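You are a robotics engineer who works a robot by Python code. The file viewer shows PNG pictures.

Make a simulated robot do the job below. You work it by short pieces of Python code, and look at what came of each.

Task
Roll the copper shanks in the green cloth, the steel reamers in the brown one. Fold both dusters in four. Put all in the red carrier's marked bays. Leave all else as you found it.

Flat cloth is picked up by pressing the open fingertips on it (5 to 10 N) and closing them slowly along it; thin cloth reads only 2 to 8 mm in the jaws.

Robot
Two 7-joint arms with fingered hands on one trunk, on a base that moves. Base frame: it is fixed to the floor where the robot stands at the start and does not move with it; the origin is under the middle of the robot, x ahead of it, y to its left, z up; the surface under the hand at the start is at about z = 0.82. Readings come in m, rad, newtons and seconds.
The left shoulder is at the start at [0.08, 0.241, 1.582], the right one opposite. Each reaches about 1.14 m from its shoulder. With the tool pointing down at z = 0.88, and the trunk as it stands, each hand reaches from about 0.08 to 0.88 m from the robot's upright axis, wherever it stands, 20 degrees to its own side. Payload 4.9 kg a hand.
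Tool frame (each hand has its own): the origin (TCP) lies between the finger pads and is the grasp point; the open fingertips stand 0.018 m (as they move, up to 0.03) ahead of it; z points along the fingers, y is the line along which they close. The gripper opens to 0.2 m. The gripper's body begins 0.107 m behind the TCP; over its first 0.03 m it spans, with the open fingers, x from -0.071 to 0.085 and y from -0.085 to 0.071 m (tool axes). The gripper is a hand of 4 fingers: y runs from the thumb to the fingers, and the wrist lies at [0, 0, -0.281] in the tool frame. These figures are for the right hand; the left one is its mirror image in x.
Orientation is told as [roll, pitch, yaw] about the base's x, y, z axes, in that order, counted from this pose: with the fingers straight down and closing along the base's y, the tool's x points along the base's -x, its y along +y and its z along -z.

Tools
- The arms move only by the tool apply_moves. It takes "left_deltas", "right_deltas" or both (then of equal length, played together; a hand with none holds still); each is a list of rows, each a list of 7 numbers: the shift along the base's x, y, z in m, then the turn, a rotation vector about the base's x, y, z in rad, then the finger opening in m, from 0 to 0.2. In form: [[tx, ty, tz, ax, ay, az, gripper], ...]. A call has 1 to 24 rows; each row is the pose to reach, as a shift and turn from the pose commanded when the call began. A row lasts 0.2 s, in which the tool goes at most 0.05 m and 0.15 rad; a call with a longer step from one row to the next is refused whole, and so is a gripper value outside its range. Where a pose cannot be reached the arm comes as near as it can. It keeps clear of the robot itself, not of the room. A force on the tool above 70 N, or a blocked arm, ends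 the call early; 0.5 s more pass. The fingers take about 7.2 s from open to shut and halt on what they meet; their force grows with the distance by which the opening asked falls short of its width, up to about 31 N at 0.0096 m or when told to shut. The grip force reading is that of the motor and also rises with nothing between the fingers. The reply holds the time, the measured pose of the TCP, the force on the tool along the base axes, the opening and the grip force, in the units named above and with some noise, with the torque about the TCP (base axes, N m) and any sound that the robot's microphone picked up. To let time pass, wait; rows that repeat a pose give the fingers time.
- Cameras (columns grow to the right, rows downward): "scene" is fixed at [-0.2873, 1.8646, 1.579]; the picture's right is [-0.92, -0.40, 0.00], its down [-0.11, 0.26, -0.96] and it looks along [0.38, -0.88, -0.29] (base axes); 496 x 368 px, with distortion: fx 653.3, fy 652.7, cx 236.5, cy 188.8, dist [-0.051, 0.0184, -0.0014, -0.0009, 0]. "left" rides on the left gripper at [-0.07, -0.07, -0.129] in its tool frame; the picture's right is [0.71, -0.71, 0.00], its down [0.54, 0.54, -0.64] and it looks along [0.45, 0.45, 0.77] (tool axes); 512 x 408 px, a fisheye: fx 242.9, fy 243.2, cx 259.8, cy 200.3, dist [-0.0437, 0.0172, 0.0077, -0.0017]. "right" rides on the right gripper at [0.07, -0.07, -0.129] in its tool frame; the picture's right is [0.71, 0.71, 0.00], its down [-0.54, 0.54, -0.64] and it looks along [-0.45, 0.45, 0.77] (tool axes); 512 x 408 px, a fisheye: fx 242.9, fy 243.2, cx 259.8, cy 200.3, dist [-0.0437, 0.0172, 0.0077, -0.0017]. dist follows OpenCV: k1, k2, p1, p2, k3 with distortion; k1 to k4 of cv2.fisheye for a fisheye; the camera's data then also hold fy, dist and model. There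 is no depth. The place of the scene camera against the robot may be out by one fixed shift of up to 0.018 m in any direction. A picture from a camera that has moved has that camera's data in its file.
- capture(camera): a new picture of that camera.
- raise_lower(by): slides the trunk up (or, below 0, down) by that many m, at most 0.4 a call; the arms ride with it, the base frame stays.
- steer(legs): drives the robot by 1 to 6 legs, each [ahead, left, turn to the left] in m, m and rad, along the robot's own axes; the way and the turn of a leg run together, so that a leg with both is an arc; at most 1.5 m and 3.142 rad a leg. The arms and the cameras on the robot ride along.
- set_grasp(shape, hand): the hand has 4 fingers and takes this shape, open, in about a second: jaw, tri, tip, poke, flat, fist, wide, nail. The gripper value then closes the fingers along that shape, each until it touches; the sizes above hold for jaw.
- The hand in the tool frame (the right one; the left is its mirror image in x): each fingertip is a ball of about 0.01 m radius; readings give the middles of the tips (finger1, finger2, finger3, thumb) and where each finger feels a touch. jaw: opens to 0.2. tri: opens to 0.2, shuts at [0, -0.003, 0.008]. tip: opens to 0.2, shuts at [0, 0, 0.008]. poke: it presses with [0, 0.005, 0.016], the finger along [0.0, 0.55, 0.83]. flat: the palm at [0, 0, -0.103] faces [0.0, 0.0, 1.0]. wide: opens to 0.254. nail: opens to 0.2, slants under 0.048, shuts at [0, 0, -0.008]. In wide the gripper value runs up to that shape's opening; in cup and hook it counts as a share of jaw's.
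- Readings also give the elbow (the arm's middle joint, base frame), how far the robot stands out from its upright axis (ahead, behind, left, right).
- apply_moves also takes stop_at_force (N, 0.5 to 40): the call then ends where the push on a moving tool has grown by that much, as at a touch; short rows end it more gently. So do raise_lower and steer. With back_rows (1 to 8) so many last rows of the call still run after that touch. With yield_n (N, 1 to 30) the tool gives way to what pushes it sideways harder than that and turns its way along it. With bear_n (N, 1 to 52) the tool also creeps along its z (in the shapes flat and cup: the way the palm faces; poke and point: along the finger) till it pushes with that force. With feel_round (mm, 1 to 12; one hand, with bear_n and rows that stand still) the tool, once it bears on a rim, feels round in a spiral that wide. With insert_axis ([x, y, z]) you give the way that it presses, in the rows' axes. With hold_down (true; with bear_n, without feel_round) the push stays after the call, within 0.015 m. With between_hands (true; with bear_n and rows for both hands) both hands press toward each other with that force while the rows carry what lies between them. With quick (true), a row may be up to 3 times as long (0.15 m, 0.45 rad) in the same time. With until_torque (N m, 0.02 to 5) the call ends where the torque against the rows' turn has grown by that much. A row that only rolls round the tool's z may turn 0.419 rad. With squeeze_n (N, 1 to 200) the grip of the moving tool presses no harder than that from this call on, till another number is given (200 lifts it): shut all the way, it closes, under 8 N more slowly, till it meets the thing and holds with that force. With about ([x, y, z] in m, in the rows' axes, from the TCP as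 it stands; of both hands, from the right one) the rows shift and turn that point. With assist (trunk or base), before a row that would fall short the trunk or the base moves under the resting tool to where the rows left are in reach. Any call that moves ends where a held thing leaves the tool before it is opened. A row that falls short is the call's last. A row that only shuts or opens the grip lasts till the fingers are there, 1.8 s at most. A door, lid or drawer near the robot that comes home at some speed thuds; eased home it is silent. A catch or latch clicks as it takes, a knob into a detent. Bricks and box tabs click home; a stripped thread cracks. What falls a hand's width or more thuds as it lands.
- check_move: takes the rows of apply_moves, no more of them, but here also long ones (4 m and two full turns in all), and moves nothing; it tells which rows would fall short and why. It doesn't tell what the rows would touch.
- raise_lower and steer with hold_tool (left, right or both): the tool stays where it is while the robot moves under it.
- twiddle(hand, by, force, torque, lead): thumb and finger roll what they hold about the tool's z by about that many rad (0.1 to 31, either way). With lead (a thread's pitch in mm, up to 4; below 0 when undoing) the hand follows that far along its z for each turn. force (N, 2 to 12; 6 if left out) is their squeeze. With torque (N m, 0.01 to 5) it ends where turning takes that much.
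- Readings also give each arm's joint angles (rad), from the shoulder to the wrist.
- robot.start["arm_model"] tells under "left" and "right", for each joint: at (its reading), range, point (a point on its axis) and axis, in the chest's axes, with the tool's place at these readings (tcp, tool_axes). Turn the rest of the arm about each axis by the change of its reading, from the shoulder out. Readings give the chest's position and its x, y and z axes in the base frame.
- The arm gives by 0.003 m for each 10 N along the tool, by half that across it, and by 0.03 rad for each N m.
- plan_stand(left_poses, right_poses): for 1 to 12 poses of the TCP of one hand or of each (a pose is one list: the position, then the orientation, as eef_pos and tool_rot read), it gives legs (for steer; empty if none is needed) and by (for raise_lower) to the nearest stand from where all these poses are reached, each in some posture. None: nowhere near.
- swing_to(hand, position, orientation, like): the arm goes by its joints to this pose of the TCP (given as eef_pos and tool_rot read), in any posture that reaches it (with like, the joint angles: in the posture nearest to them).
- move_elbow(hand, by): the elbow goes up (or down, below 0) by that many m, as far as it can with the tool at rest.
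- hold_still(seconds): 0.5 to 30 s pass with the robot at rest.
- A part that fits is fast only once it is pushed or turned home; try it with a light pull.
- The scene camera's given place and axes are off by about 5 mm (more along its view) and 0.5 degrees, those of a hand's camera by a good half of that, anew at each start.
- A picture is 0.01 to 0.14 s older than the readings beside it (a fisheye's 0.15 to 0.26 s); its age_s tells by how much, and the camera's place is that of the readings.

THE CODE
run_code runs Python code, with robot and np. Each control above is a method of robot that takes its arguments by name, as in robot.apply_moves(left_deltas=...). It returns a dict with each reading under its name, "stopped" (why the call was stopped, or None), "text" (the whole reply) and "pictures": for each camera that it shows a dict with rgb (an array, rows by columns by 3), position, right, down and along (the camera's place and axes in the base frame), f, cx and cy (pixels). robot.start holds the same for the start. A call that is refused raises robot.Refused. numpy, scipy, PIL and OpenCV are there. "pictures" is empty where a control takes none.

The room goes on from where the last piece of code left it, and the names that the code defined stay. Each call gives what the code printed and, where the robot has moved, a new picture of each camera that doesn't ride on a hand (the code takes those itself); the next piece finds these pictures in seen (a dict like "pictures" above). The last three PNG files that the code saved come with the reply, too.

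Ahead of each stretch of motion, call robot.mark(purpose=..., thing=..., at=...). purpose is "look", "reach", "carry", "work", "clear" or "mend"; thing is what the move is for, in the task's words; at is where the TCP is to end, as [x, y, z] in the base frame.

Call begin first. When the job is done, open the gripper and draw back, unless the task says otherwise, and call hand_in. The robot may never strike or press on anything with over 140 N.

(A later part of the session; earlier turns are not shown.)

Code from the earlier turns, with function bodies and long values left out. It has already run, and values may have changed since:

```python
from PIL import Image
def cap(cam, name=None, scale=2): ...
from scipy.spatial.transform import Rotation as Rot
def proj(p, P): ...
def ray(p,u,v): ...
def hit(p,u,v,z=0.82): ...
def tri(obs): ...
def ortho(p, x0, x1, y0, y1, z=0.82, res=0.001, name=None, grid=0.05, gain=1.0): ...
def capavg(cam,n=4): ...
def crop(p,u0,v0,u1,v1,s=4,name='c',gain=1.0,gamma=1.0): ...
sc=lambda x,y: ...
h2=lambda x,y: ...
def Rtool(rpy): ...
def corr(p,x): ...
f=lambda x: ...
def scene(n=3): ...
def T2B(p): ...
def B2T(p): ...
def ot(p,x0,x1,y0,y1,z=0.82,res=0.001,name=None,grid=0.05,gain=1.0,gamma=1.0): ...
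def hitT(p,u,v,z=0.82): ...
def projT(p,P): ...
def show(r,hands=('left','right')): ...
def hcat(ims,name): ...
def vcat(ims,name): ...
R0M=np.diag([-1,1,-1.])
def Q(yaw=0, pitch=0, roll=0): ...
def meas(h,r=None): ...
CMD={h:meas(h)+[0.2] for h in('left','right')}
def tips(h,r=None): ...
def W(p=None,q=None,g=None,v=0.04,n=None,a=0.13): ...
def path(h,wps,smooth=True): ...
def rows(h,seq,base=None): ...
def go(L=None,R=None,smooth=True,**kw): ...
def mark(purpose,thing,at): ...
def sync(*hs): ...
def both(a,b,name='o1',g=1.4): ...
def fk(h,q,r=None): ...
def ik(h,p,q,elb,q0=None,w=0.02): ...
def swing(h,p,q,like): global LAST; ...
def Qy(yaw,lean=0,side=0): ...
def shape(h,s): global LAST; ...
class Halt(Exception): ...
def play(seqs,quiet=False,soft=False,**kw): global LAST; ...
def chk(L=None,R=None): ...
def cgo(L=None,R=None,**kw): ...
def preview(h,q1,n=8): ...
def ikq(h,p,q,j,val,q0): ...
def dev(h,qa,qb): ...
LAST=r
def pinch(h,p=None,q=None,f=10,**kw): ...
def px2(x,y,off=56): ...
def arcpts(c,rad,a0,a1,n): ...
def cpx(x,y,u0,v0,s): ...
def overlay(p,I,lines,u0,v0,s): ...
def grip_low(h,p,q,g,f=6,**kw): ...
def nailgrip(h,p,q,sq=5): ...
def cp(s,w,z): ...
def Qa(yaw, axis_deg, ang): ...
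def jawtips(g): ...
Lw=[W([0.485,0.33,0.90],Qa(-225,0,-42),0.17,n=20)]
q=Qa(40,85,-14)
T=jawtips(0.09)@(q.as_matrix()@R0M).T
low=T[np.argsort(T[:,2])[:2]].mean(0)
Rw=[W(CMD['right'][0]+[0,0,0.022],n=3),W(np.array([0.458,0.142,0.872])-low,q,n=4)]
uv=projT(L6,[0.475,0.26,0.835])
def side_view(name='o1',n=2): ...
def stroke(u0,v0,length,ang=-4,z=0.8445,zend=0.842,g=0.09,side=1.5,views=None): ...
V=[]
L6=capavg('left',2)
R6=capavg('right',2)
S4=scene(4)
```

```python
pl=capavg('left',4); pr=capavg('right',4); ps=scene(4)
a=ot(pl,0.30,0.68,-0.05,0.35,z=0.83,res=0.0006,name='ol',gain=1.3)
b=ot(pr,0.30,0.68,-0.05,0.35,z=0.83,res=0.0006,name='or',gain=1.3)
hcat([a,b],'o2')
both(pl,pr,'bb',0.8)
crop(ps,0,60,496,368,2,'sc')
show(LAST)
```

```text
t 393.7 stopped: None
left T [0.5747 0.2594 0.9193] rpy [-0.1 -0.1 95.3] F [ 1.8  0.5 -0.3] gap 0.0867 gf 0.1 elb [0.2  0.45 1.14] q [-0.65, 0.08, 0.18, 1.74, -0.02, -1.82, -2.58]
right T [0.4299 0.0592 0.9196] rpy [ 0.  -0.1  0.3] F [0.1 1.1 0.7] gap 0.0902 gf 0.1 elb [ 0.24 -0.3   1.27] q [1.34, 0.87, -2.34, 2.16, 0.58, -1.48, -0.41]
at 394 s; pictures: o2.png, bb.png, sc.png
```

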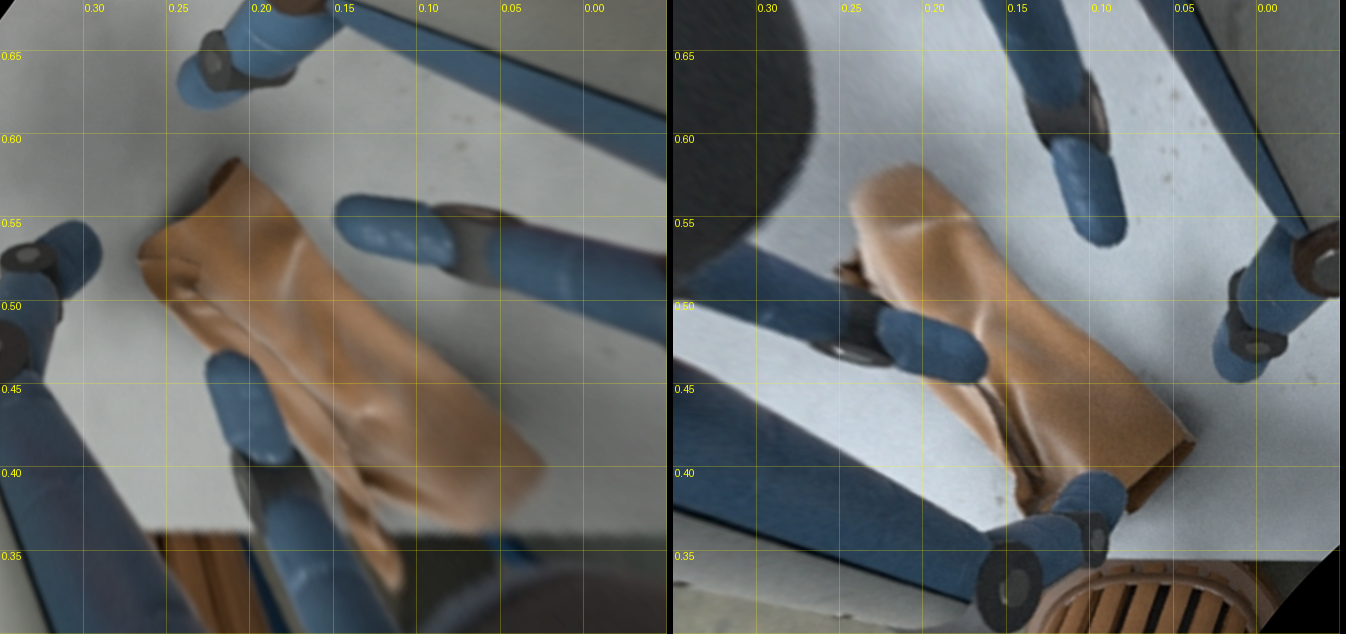

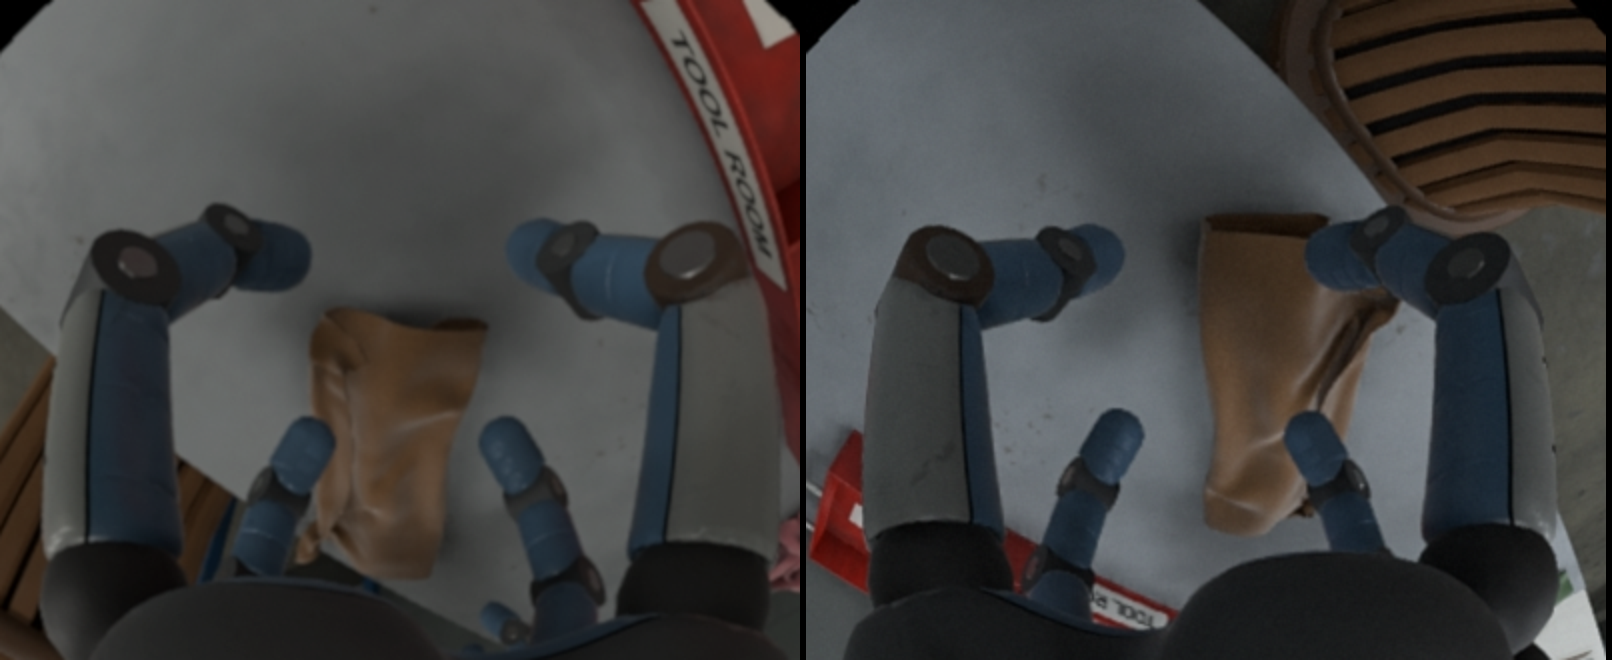

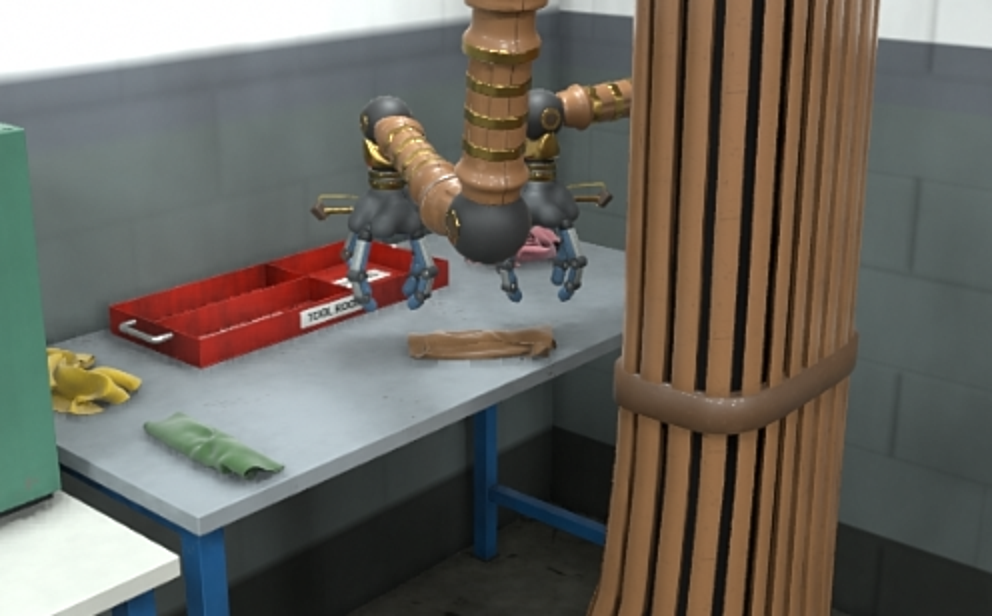

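```python
import cv2
from PIL import ImageDraw
def orot(p,ang,a0,a1,c0,c1,z=0.83,res=0.0004,name='or',gain=1.0,grid=0.02,stretch=False):
    # picture: right = +a, up = +c
    e=np.array([np.cos(np.radians(ang)),np.sin(np.radians(ang))]); n=np.array([-e[1],e[0]])
    A,C=np.meshgrid(np.arange(a0,a1,res),np.arange(c1,c0,-res))
    P=np.stack([A*e[0]+C*n[0],A*e[1]+C*n[1],np.full_like(A,z)],-1).reshape(-1,3)
    uv=np.asarray(projT(p,P)).reshape(A.shape+(2,)).astype(np.float32)
    im=cv2.remap(p['rgb'],uv[...,0],uv[...,1],cv2.INTER_CUBIC).astype(float)*gain
    I=Image.fromarray(np.clip(im,0,255).astype(np.uint8)); d=ImageDraw.Draw(I)
    for a in np.arange(np.ceil(a0/grid)*grid,a1,grid):
        x=(a-a0)/res; d.line([(x,0),(x,8)],fill=(255,255,0)); d.text((x+2,8),'%.2f'%a,fill=(255,255,0))
        for c in np.arange(np.ceil(c0/grid)*grid,c1,grid):
            y=(c1-c)/res; d.point([(x,y),(x+1,y),(x,y+1),(x-1,y),(x,y-1)],fill=(255,255,0))
    for c in np.arange(np.ceil(c0/grid)*grid,c1,grid):
        y=(c1-c)/res; d.text((2,y-5),'%.2f'%c,fill=(255,255,0))
    I.save(name+'.png'); return I
a=orot(pl,45,0.28,0.60,-0.30,-0.14,0.835,0.0003,'ol',1.7)
b=orot(pr,45,0.28,0.60,-0.30,-0.14,0.835,0.0003,'ol',1.7)
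vcat([a,b],'o2')
ps=scene(10)
crop(ps,195,215,290,250,14,'sc',1.1)
```

```text
at 394 s; pictures: ol.png, o2.png, sc.png
```

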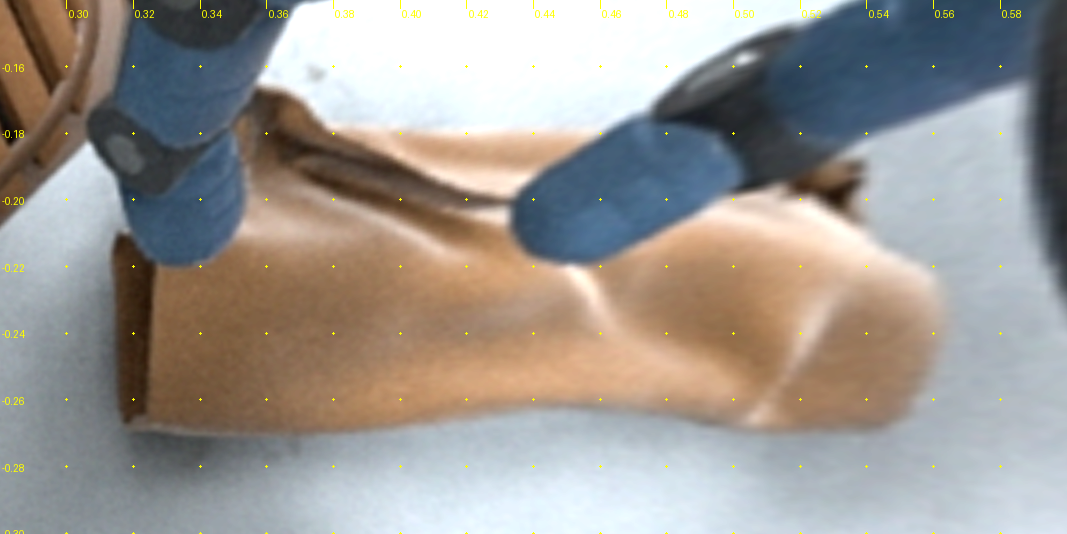

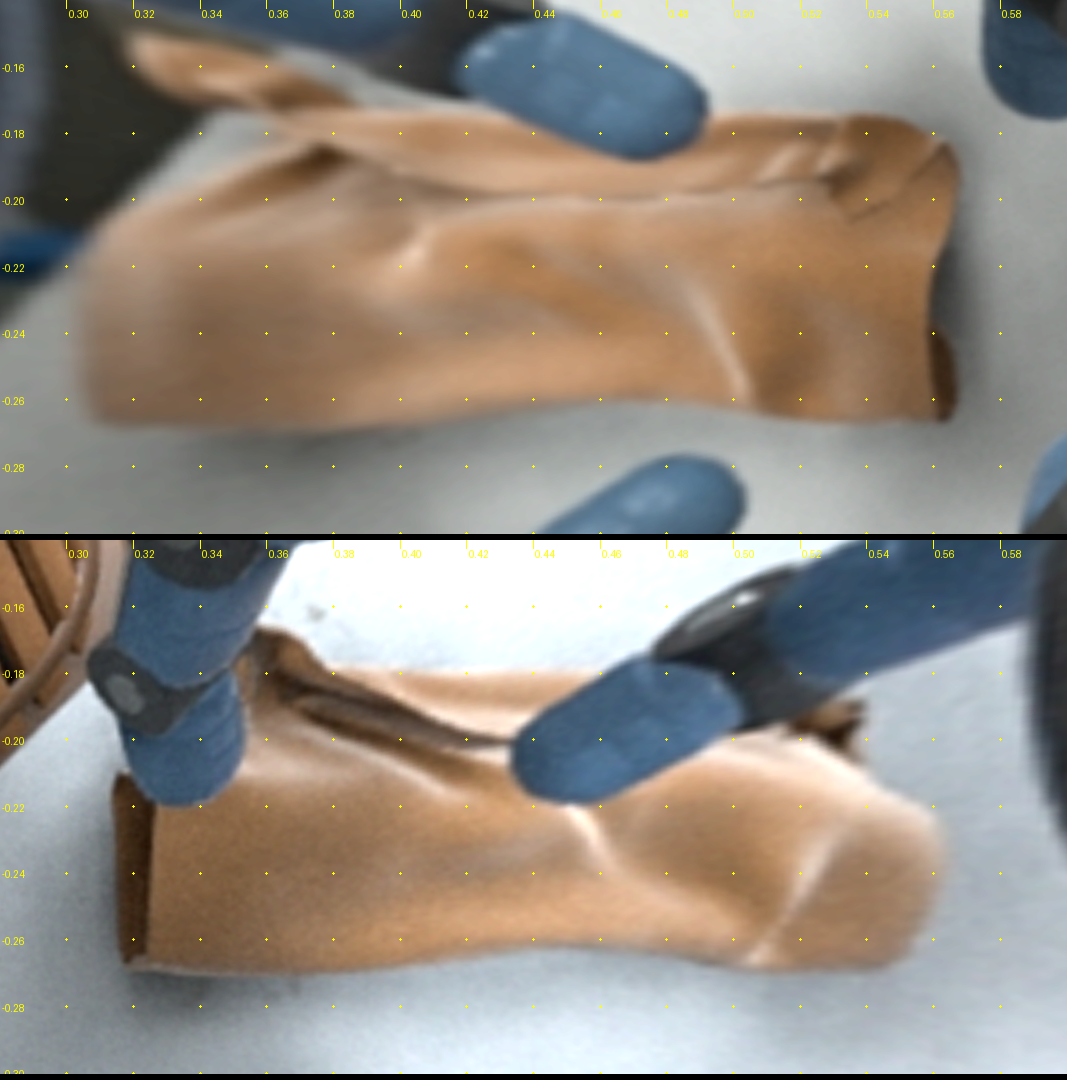

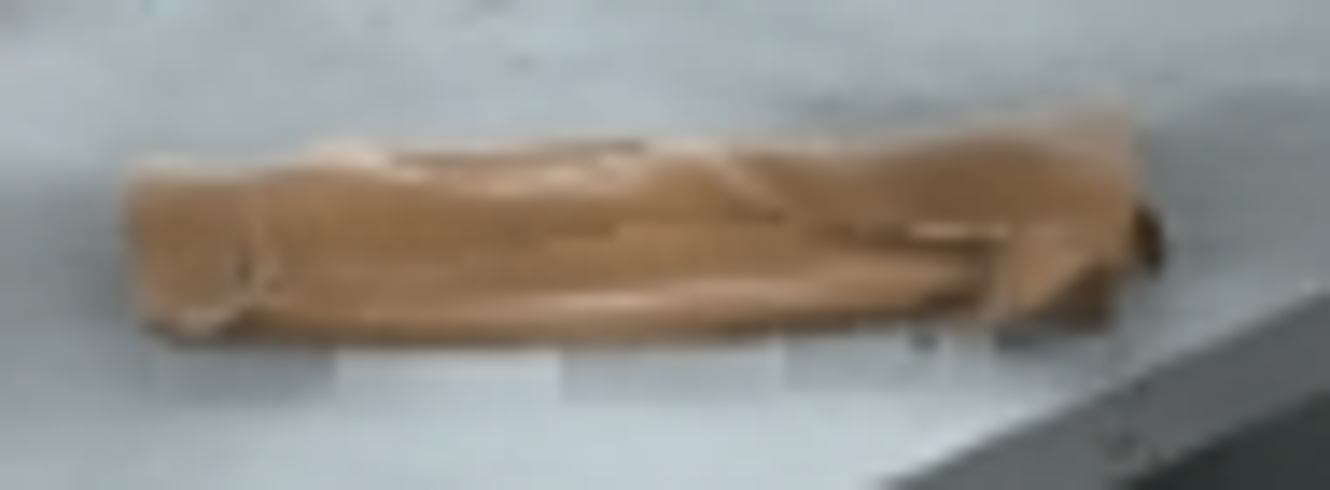

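```python
def AC(a,c,z,ang=45):
    e=np.array([np.cos(np.radians(ang)),np.sin(np.radians(ang))]); n=np.array([-e[1],e[0]])
    return np.r_[a*e+c*n,z]
c0=-0.238
mark('reach','brown cloth roll',AC(0.566,c0,0.845))
r=cgo(L=[W(AC(0.568,c0,0.885),Q(90),0.072,n=4),W(AC(0.567,c0,0.851),v=0.012)],R=[W(AC(0.318,c0,0.885),Q(0),0.072,n=4),W(AC(0.319,c0,0.851),v=0.012)])
r=go(L=[W(AC(0.567,c0,0.847)),W(n=4)],R=[W(AC(0.319,c0,0.847)),W(n=4)],bear_n=10,smooth=False)
for h in('left','right'): print(r.get(h+'_touch')); print(tips(h).round(3))
pl=capavg('left',2); pr=capavg('right',2); both(pl,pr,'bb',1.5)
```

```text
['every row is in reach']
t 395.6 stopped: None
left T [0.5688 0.2321 0.8502] rpy [ 0.  -0.2 90.3] F [-0.9 -0.1 -0.1] gap 0.0708 gf 0.2 elb [0.21 0.44 1.14] q [-0.66, 0.09, 0.14, 1.56, -0.02, -1.65, -2.61]
right T [0.3932 0.0567 0.8514] rpy [ 0.2 -0.1  0.3] F [-0.7  0.8  3.9] gap 0.0731 gf 0.0 elb [ 0.22 -0.3   1.26] q [1.38, 0.85, -2.5, 2.05, 0.48, -1.34, -0.39]
t 397.1 stopped: None
left T [0.5693 0.2312 0.8395] rpy [ 0.1 -0.2 90.3] F [-2.4  0.1 10.4] gap 0.0722 gf 0.0 elb [0.21 0.44 1.14] q [-0.66, 0.1, 0.14, 1.53, -0.02, -1.62, -2.61]
right T [0.3929 0.0567 0.8506] rpy [ 0.8 -0.1  0.4] F [-2.  -0.1 10.1] gap 0.0734 gf 0.0 elb [ 0.22 -0.3   1.26] q [1.38, 0.86, -2.5, 2.05, 0.49, -1.32, -0.4]
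[[-0.0451, -0.0011, 0.0193], None, [0.0434, -0.0021, 0.0189], [0.003, -0.0474, 0.0187]]
[[0.569 0.277 0.832]
 [0.524 0.232 0.832]
 [0.57  0.186 0.831]
 [0.615 0.231 0.832]]
None
[[0.349 0.057 0.842]
 [0.392 0.102 0.843]
 [0.438 0.057 0.843]
 [0.393 0.011 0.842]]
at 397 s; pictures: scene, bb.png
```

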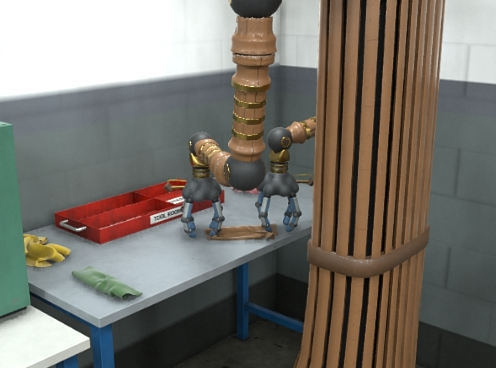

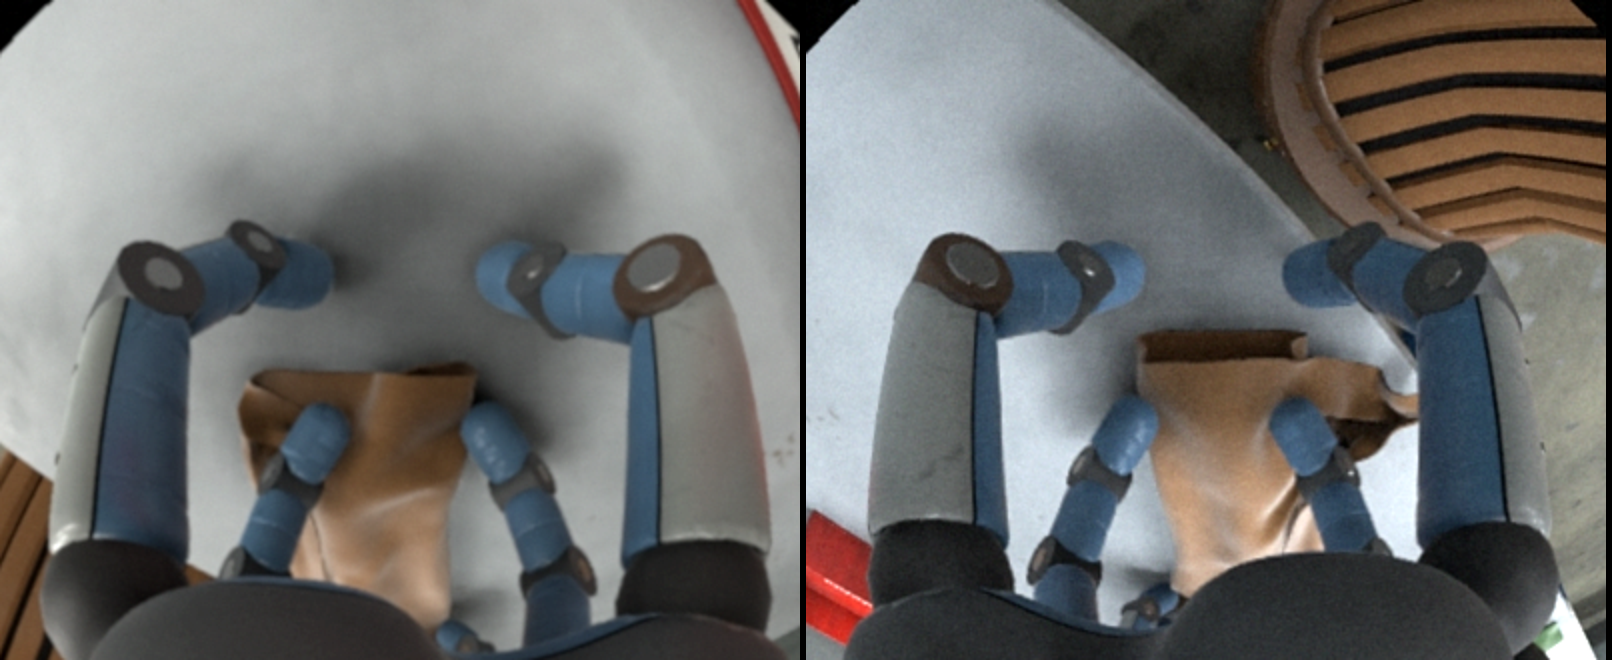

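```python
print(LAST['text'])
pr=capavg('right',6)
crop(pr,200,140,380,320,6,'c',1.6)
pl=capavg('left',6)
a=orot(pl,45,0.28,0.60,-0.30,-0.14,0.835,0.0003,'ol',1.7)
b=orot(pr,45,0.28,0.60,-0.30,-0.14,0.835,0.0003,'ol',1.7)
vcat([a,b],'o2')
```

```text
clock: 397.1
left_eef_pos: [0.6127, 0.0472, 0.8395]
left_tool_rot: [0.002, -0.003, 1.267]
left_wrist_force: [-2.3, 0.8, 10.4]
left_mean force: [-1.73, 0.74, 7.46]
left_ft_torque: [0.18, -0.17, 0.0]
left_finger_gap: 0.0722
left_grip_force: 0.0
left_shape: jaw
left_fingertips: [[-0.0462, -0.0003, 0.008], [-0.0005, 0.0452, 0.0077], [0.045, -0.0005, 0.008], [0.0003, -0.0454, 0.0079]]
left_touch: [[-0.0451, -0.0011, 0.0193], -, [0.0434, -0.0021, 0.0189], [0.003, -0.0474, 0.0187]]
left_joint angles: [-0.661, 0.098, 0.14, 1.527, -0.016, -1.625, -2.613]
left_elbow: [0.333, 0.355, 1.14]
right_eef_pos: [0.3915, -0.0654, 0.8506]
right_tool_rot: [0.014, -0.002, -0.302]
right_wrist_force: [-1.9, 0.5, 10.1]
right_mean force: [-1.41, 0.59, 10.51]
right_ft_torque: [0.2, -0.19, 0.0]
right_finger_gap: 0.0734
right_grip_force: 0.0
right_shape: jaw
right_fingertips: [[0.0441, 0.0007, 0.0081], [0.001, 0.0453, 0.0084], [-0.0453, -0.0001, 0.0075], [0.0004, -0.0461, 0.0078]]
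right_joint angles: [1.382, 0.857, -2.496, 2.051, 0.49, -1.321, -0.4]
right_elbow: [0.12, -0.355, 1.264]
left joints allow a turn about the tool's z of: [0.349, -5.585]
right joints allow a turn about the tool's z of: [1.222, -2.967]
trunk travel left (down, up): [-0.6, 0.24]
robot x, y, heading: [0.1302, 0.2176, -0.309]
stands out: [0.61, 0.3, 0.35, 0.63]
chest position: [0.1326, 0.2138, 1.5814]
chest axes: [[0.9523, -0.305, -0.0013], [0.305, 0.9523, 0.0013], [0.0008, -0.0016, 1.0]]
at 397 s; pictures: c.png, ol.png, o2.png
```

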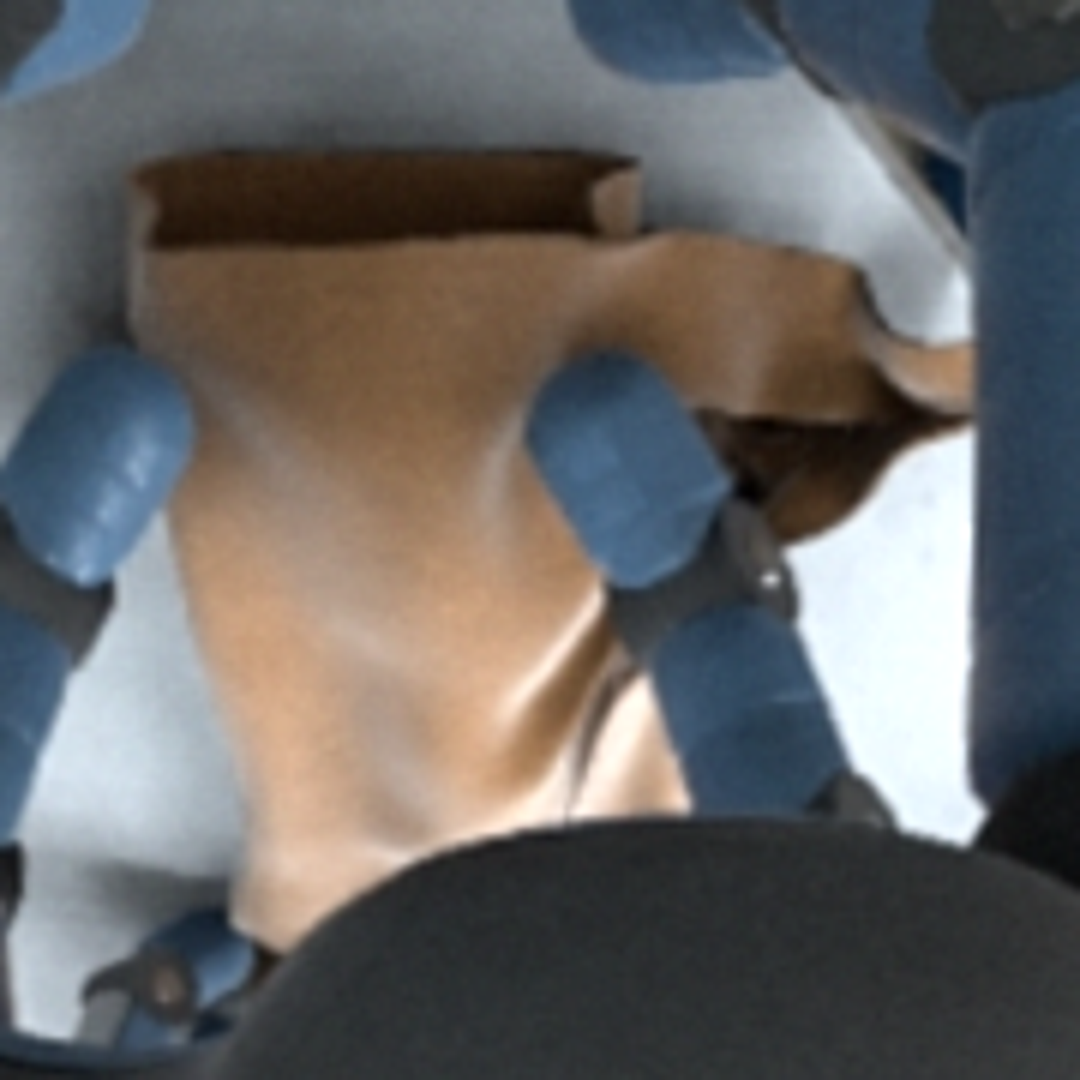

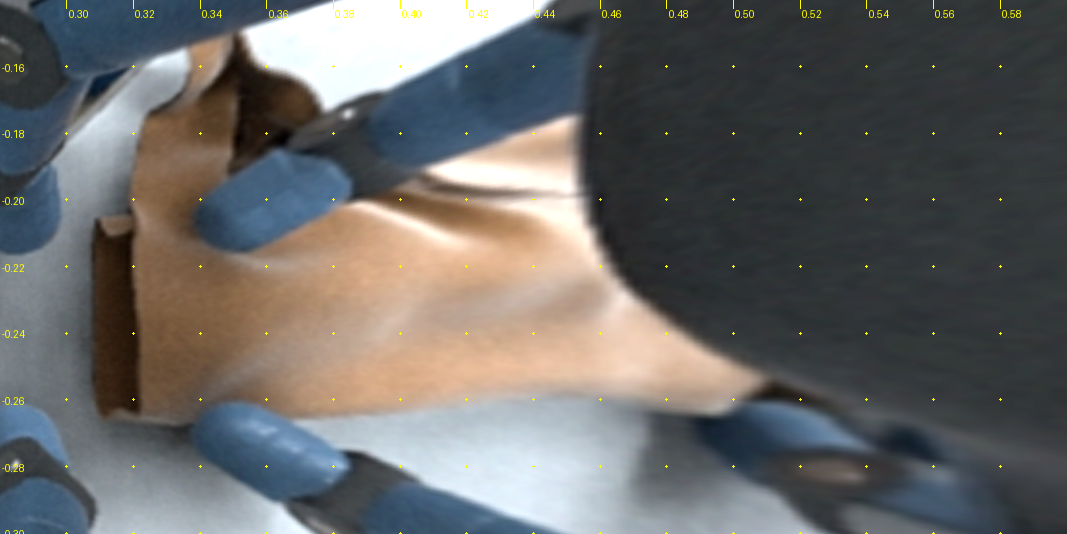

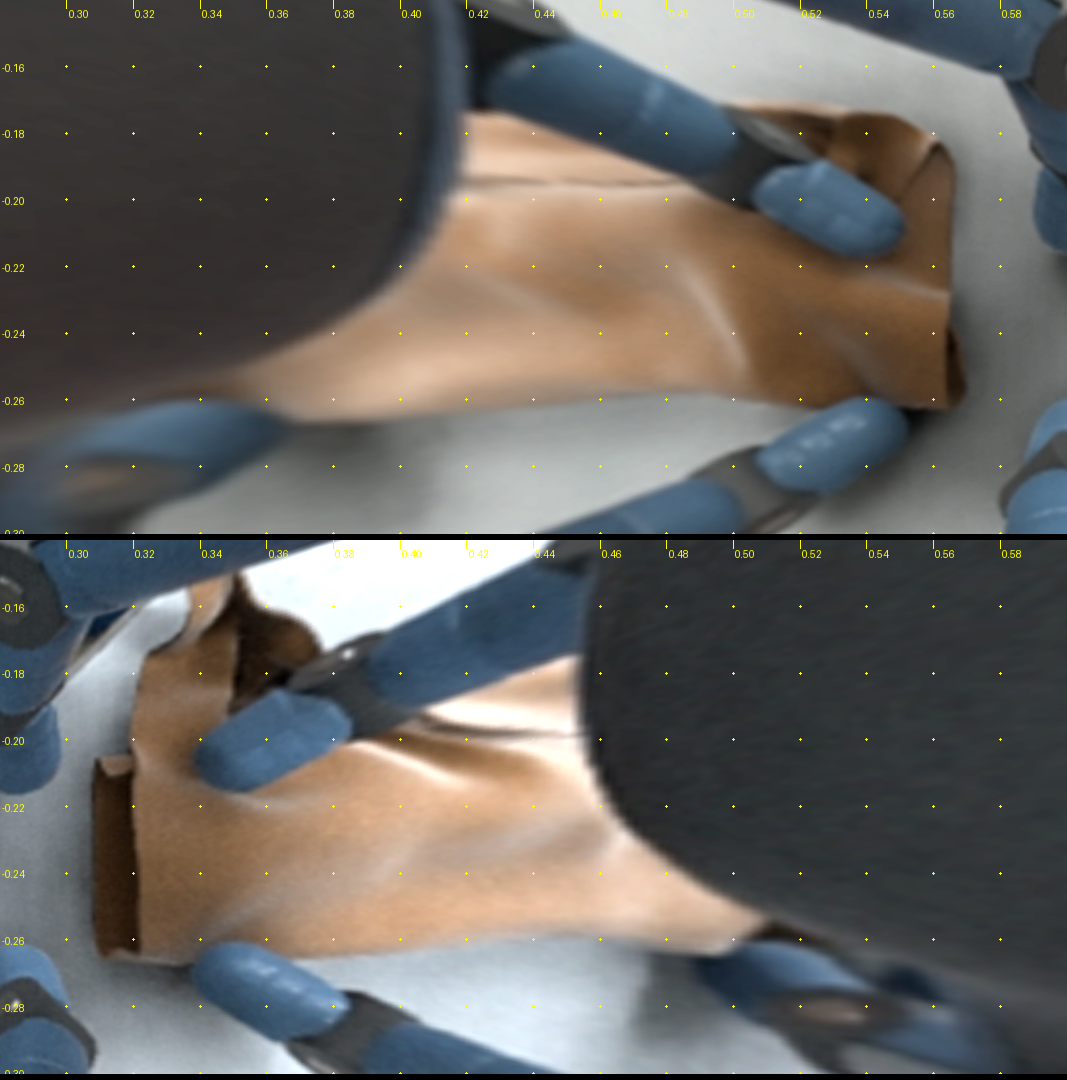

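```python
CMD['left'][0]=CMD['left'][0]-[0,0,0.004]
p=AC(0.310,-0.236,0.8506)
r=go(R=[W(p,Q(0),0.10,n=5),W(n=6)],bear_n=10,smooth=False,soft=True)
print(r.get('right_touch')); print(tips('right').round(3))
pl=capavg('left',2); pr=capavg('right',2); both(pl,pr,'bb',1.5)
```

```text
t 399.9 stopped: None
right T [0.3869 0.0526 0.839 ] rpy [ 0.  -0.3 -0.1] F [-0.8 -0.1  9.2] gap 0.0998 gf 0.1 elb [ 0.22 -0.3   1.26] q [1.39, 0.85, -2.52, 2.03, 0.46, -1.31, -0.38]
[None, None, [-0.0589, 0.0012, 0.0196], [0.003, -0.0642, 0.0187]]
[[ 0.328  0.052  0.83 ]
 [ 0.387  0.112  0.832]
 [ 0.447  0.053  0.832]
 [ 0.387 -0.007  0.831]]
at 400 s; pictures: scene, bb.png
```

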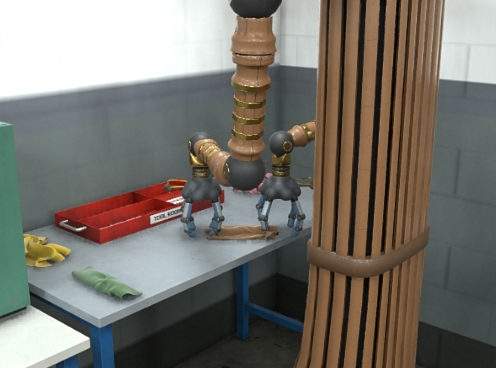

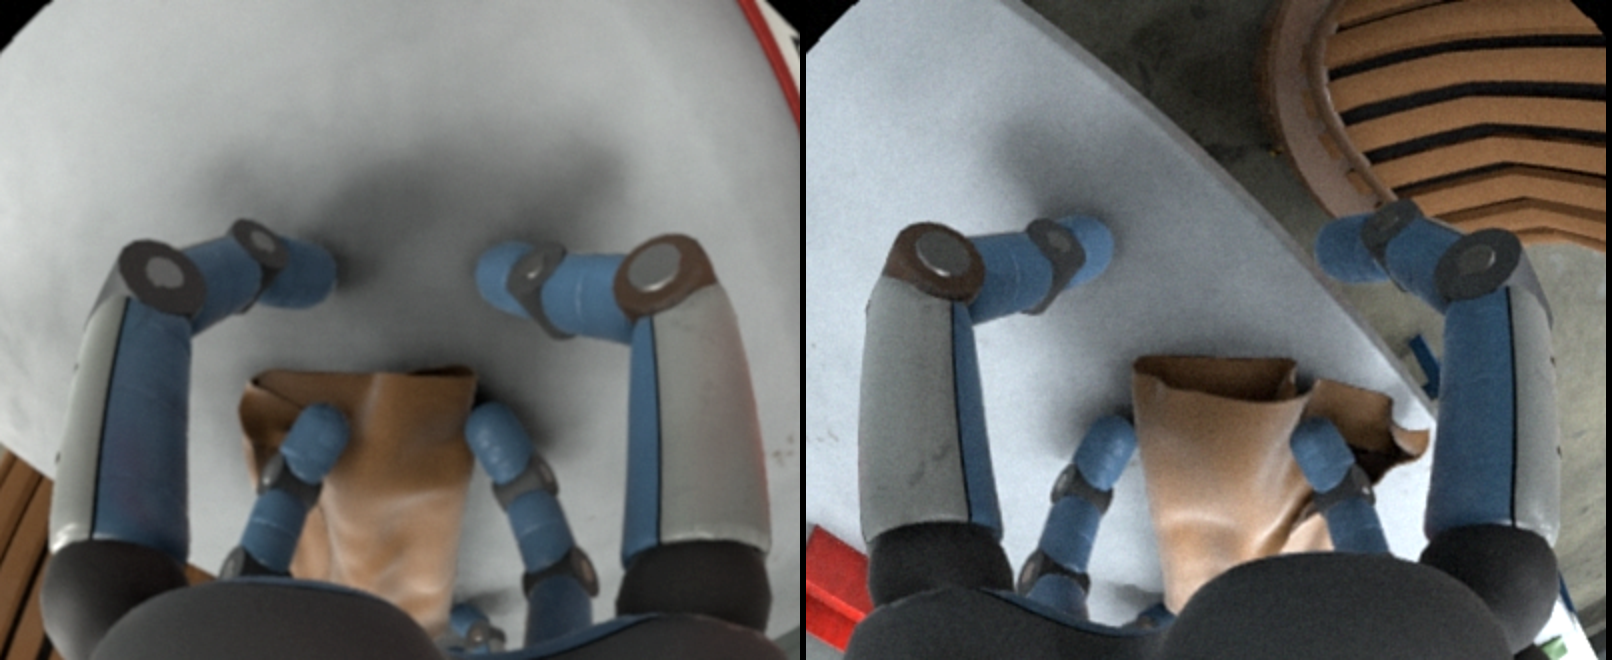

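```python
sync()
zl=CMD['left'][0][2]; zr=CMD['right'][0][2]
CMD['left'][2]=0.0; CMD['right'][2]=0.0
r=go(L=[W(AC(0.548,-0.238,zl),n=12),W(n=8)],R=[W(AC(0.338,-0.237,zr),n=17),W(n=3)],bear_n=10,smooth=False,soft=True)
for h in('left','right'): print(r.get(h+'_touch')); print(tips(h).round(3))
pl=capavg('left',2); pr=capavg('right',2); both(pl,pr,'bb',1.5)
ps=scene(4); crop(ps,175,190,310,260,9,'sc',1.1)
```

```text
t 404.4 stopped: None
left T [0.5561 0.2197 0.8396] rpy [-0.2  0.  90.4] F [1.2 0.1 9.7] gap 0.0012 gf 30.9 elb [0.2  0.44 1.14] q [-0.68, 0.08, 0.12, 1.55, -0.01, -1.62, -2.57]
right T [0.4068 0.0704 0.8382] rpy [-0.7 -0.1 -0.5] F [-2.5 -0.6  6.1] gap 0.0122 gf 22.1 elb [ 0.24 -0.28  1.25] q [1.33, 0.81, -2.46, 2.0, 0.48, -1.35, -0.38]
None
[[0.554 0.228 0.832]
 [0.543 0.221 0.831]
 [0.555 0.207 0.831]
 [0.564 0.22  0.832]]
[None, [-0.0005, 0.02, 0.018], [-0.0152, 0.0043, 0.0179], None]
[[0.378 0.07  0.839]
 [0.403 0.093 0.832]
 [0.425 0.068 0.831]
 [0.407 0.075 0.832]]
at 405 s; pictures: scene, bb.png, sc.png
```

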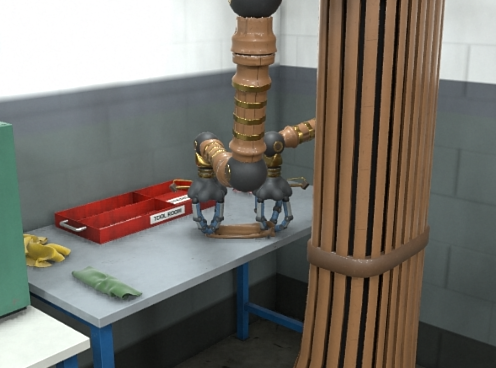

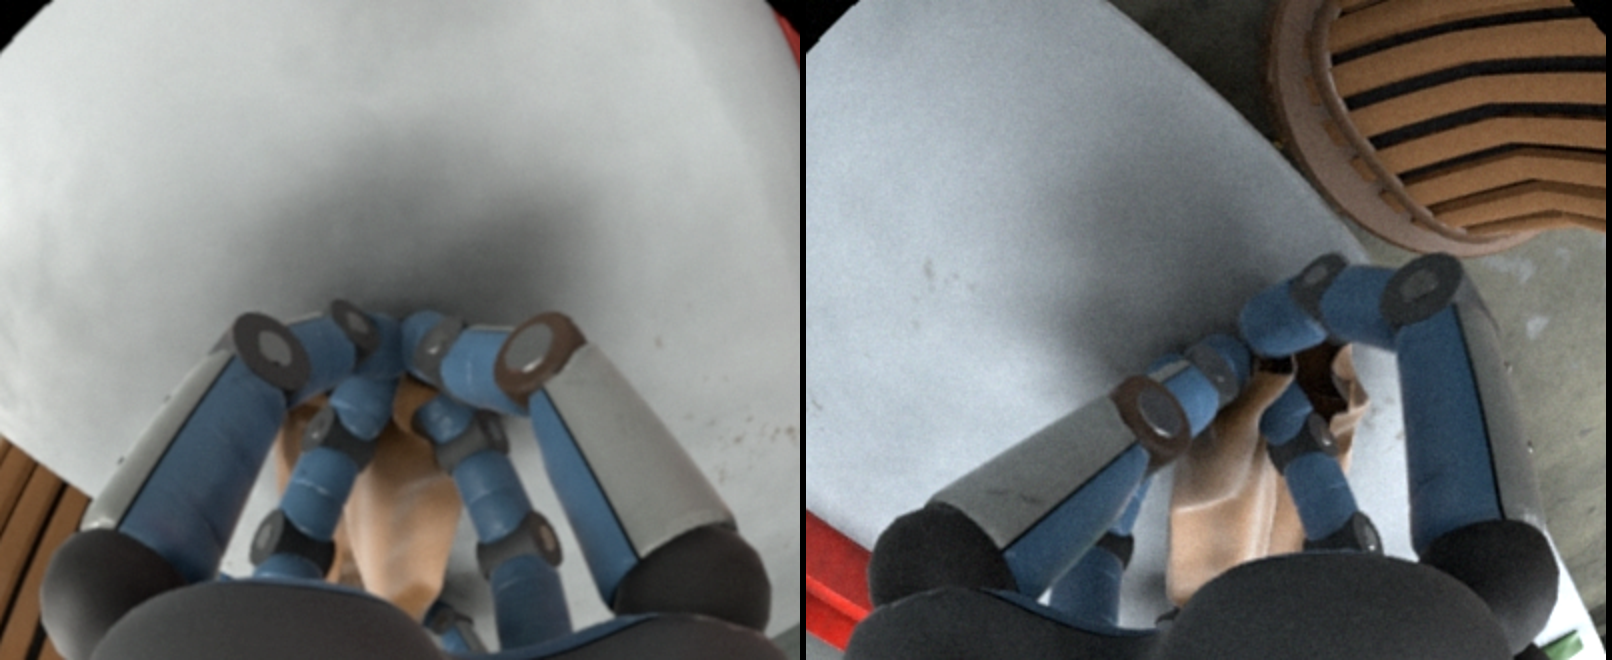

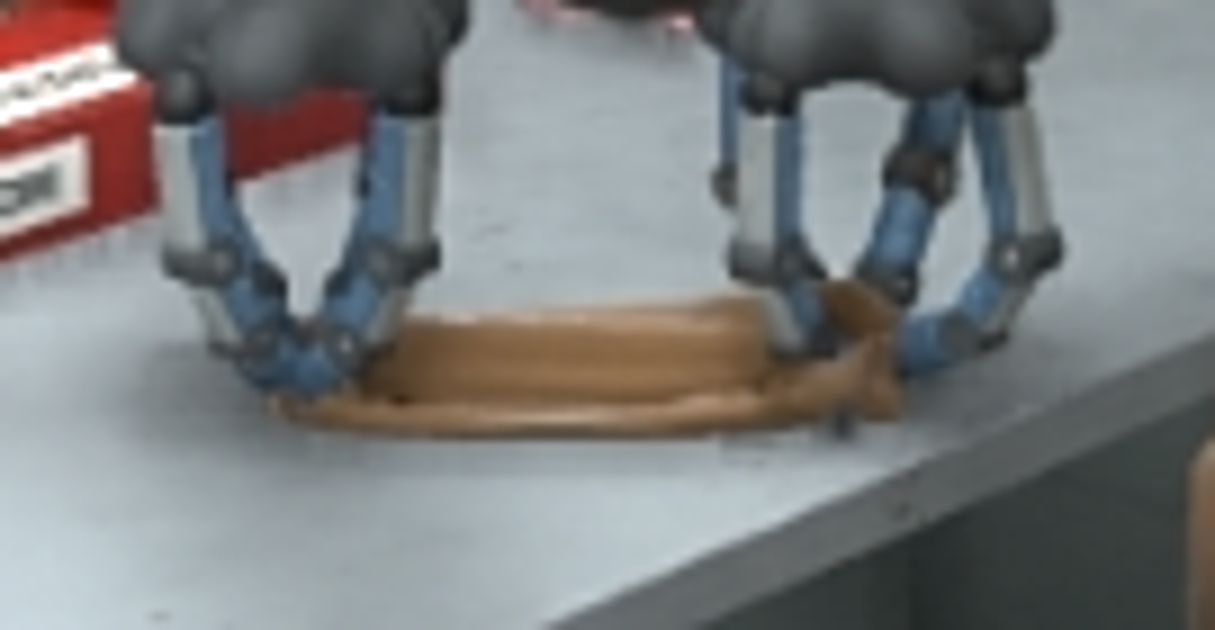

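```python
sync()
pL=CMD['left'][0].copy(); pR=CMD['right'][0].copy()
e=(pL-pR); e[2]=0; e/=np.linalg.norm(e)
mark('work','brown cloth roll',pL+[0,0,0.05])
r=go(L=[W(pL-0.002*e+[0,0,0.012],Q(90),n=3),W(pL-0.004*e+[0,0,0.05],n=5)],R=[W(pR+0.002*e+[0,0,0.013],Q(0),n=3),W(pR+0.004*e+[0,0,0.051],n=5)],soft=True)
for h in('left','right'): print(r.get(h+'_touch')); print(tips(h).round(3))
pl=capavg('left',2); pr=capavg('right',2); both(pl,pr,'bb',1.5)
ps=scene(6); crop(ps,175,180,310,260,9,'sc',1.1)
```

```text
!! off left [-0.0009  0.0006 -0.0042]
t 406.9 stopped: None
left T [0.5524 0.2175 0.8854] rpy [ 0.3 -0.2 89.8] F [-1.6  2.  -2.3] gap 0.0012 gf 31.5 elb [0.2  0.44 1.14] q [-0.68, 0.08, 0.11, 1.66, -0.01, -1.74, -2.57]
right T [0.4098 0.0727 0.8875] rpy [-0.1  0.4  0.1] F [ 0.1  0.3 -2. ] gap 0.0078 gf 31.1 elb [ 0.24 -0.29  1.26] q [1.33, 0.84, -2.41, 2.11, 0.53, -1.44, -0.38]
None
[[0.551 0.225 0.878]
 [0.539 0.219 0.877]
 [0.551 0.205 0.877]
 [0.56  0.218 0.878]]
None
[[0.392 0.073 0.893]
 [0.405 0.095 0.88 ]
 [0.427 0.069 0.88 ]
 [0.41  0.078 0.882]]
at 407 s; pictures: scene, bb.png, sc.png
```

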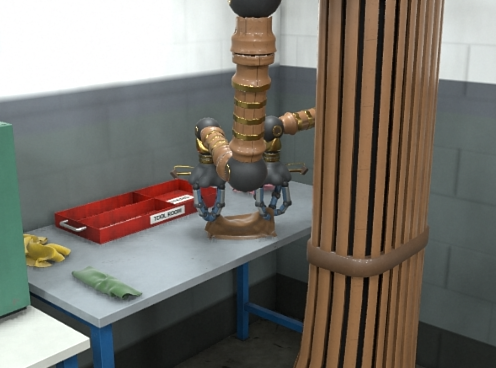

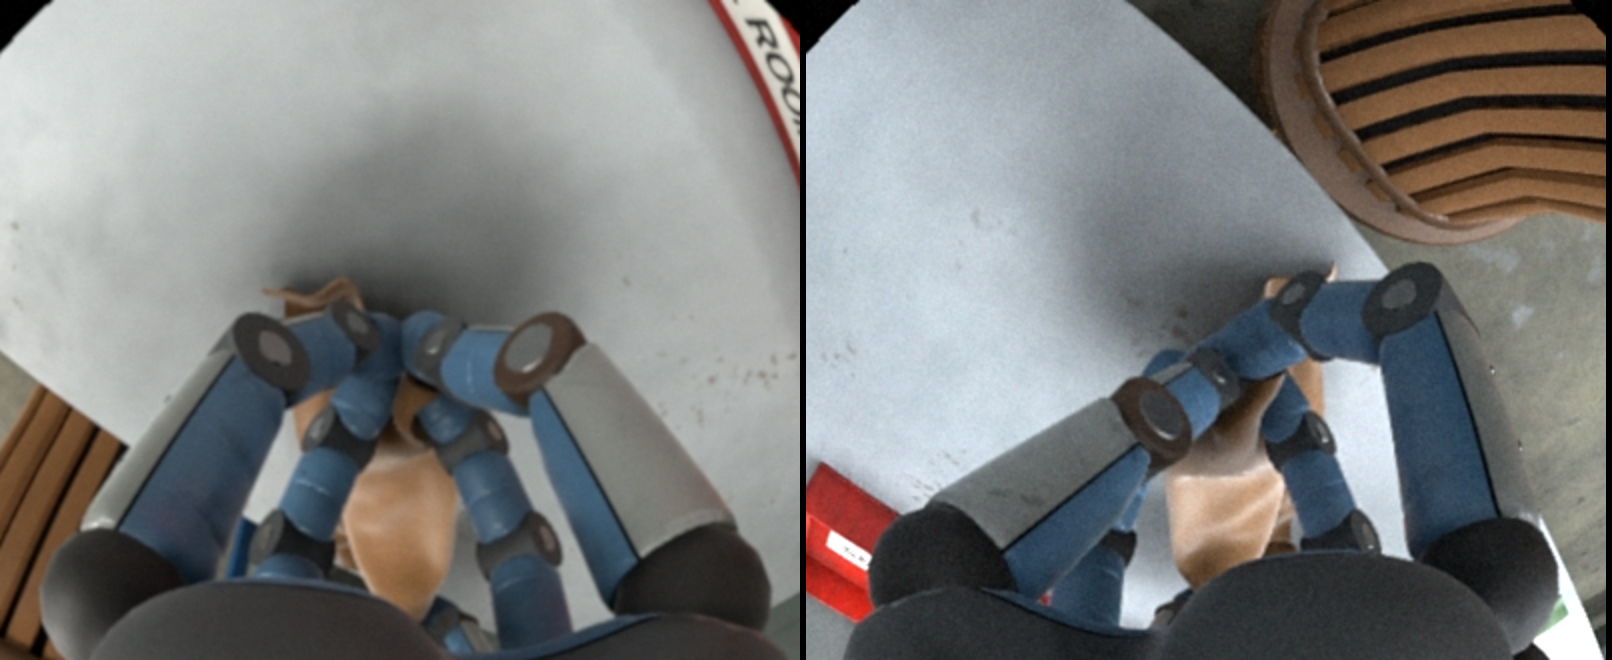

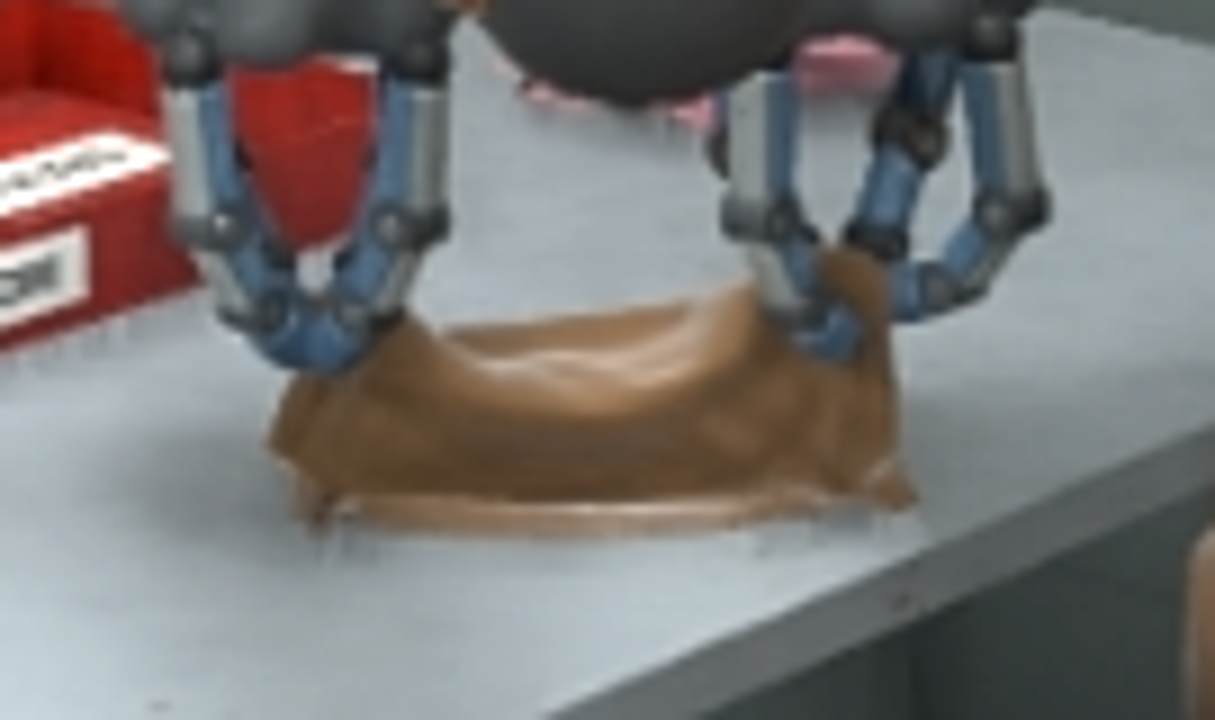

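```python
def two(c,ang,half,z,g=None,n=None,dzr=0.0,yl=45,yr=-45):
    e=np.array([np.cos(np.radians(ang)),np.sin(np.radians(ang))])
    return (W(np.r_[np.array(c)+half*e,z],Q(ang+yl),g,n=n,v=0.05,a=0.15),W(np.r_[np.array(c)-half*e,z+dzr],Q(ang+yr),g,n=n,v=0.05,a=0.15))
sync()
ws=[two((0.49,0.125),47,0.1025,0.912,n=3),two((0.515,0.04),60,0.103,0.92,n=4),two((0.54,-0.08),76,0.103,0.92,n=5),two((0.55,-0.17),88,0.103,0.915,n=4),two((0.545,-0.20),90,0.103,0.905,n=3)]
mark('carry','brown cloth roll',[0.415,-0.10,0.845])
ws2=[two((0.50,-0.205),90,0.103,0.878,n=4),two((0.45,-0.205),90,0.103,0.858,n=4),two((0.415,-0.205),90,0.104,0.846,n=4)]
print(chk([w[0] for w in ws+ws2],[w[1] for w in ws+ws2]))
```

```text
['every row is in reach']
True
at 407 s; pictures: scene
```

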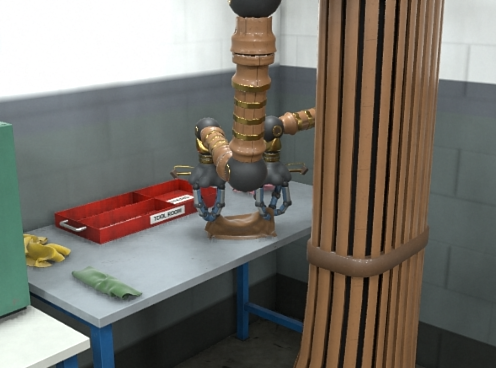

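```python
r=go([w[0] for w in ws]+[ws2[0][0]],[w[1] for w in ws]+[ws2[0][1]])
pl=capavg('left',2); pr=capavg('right',2); both(pl,pr,'bb',1.5)
ps=scene(4); crop(ps,235,160,330,240,9,'sc',1.1)
```

```text
t 412.9 stopped: None
left T [ 0.4992 -0.1024  0.8774] rpy [ 1.000e-01 -2.000e-01  1.348e+02] F [-0.8  1.2 -2.7] gap 0.0012 gf 31.0 elb [0.28 0.25 1.23] q [-1.06, 0.57, 0.08, 0.94, -0.04, -1.51, -1.36]
right T [ 0.4997 -0.3072  0.8776] rpy [ 0.1 -0.1 44.9] F [-1.1  0.9 -1.9] gap 0.0064 gf 30.8 elb [ 0.2  -0.41  1.43] q [1.5, 1.28, -2.31, 1.7, 1.09, -0.92, -1.88]
at 413 s; pictures: scene, bb.png, sc.png
```

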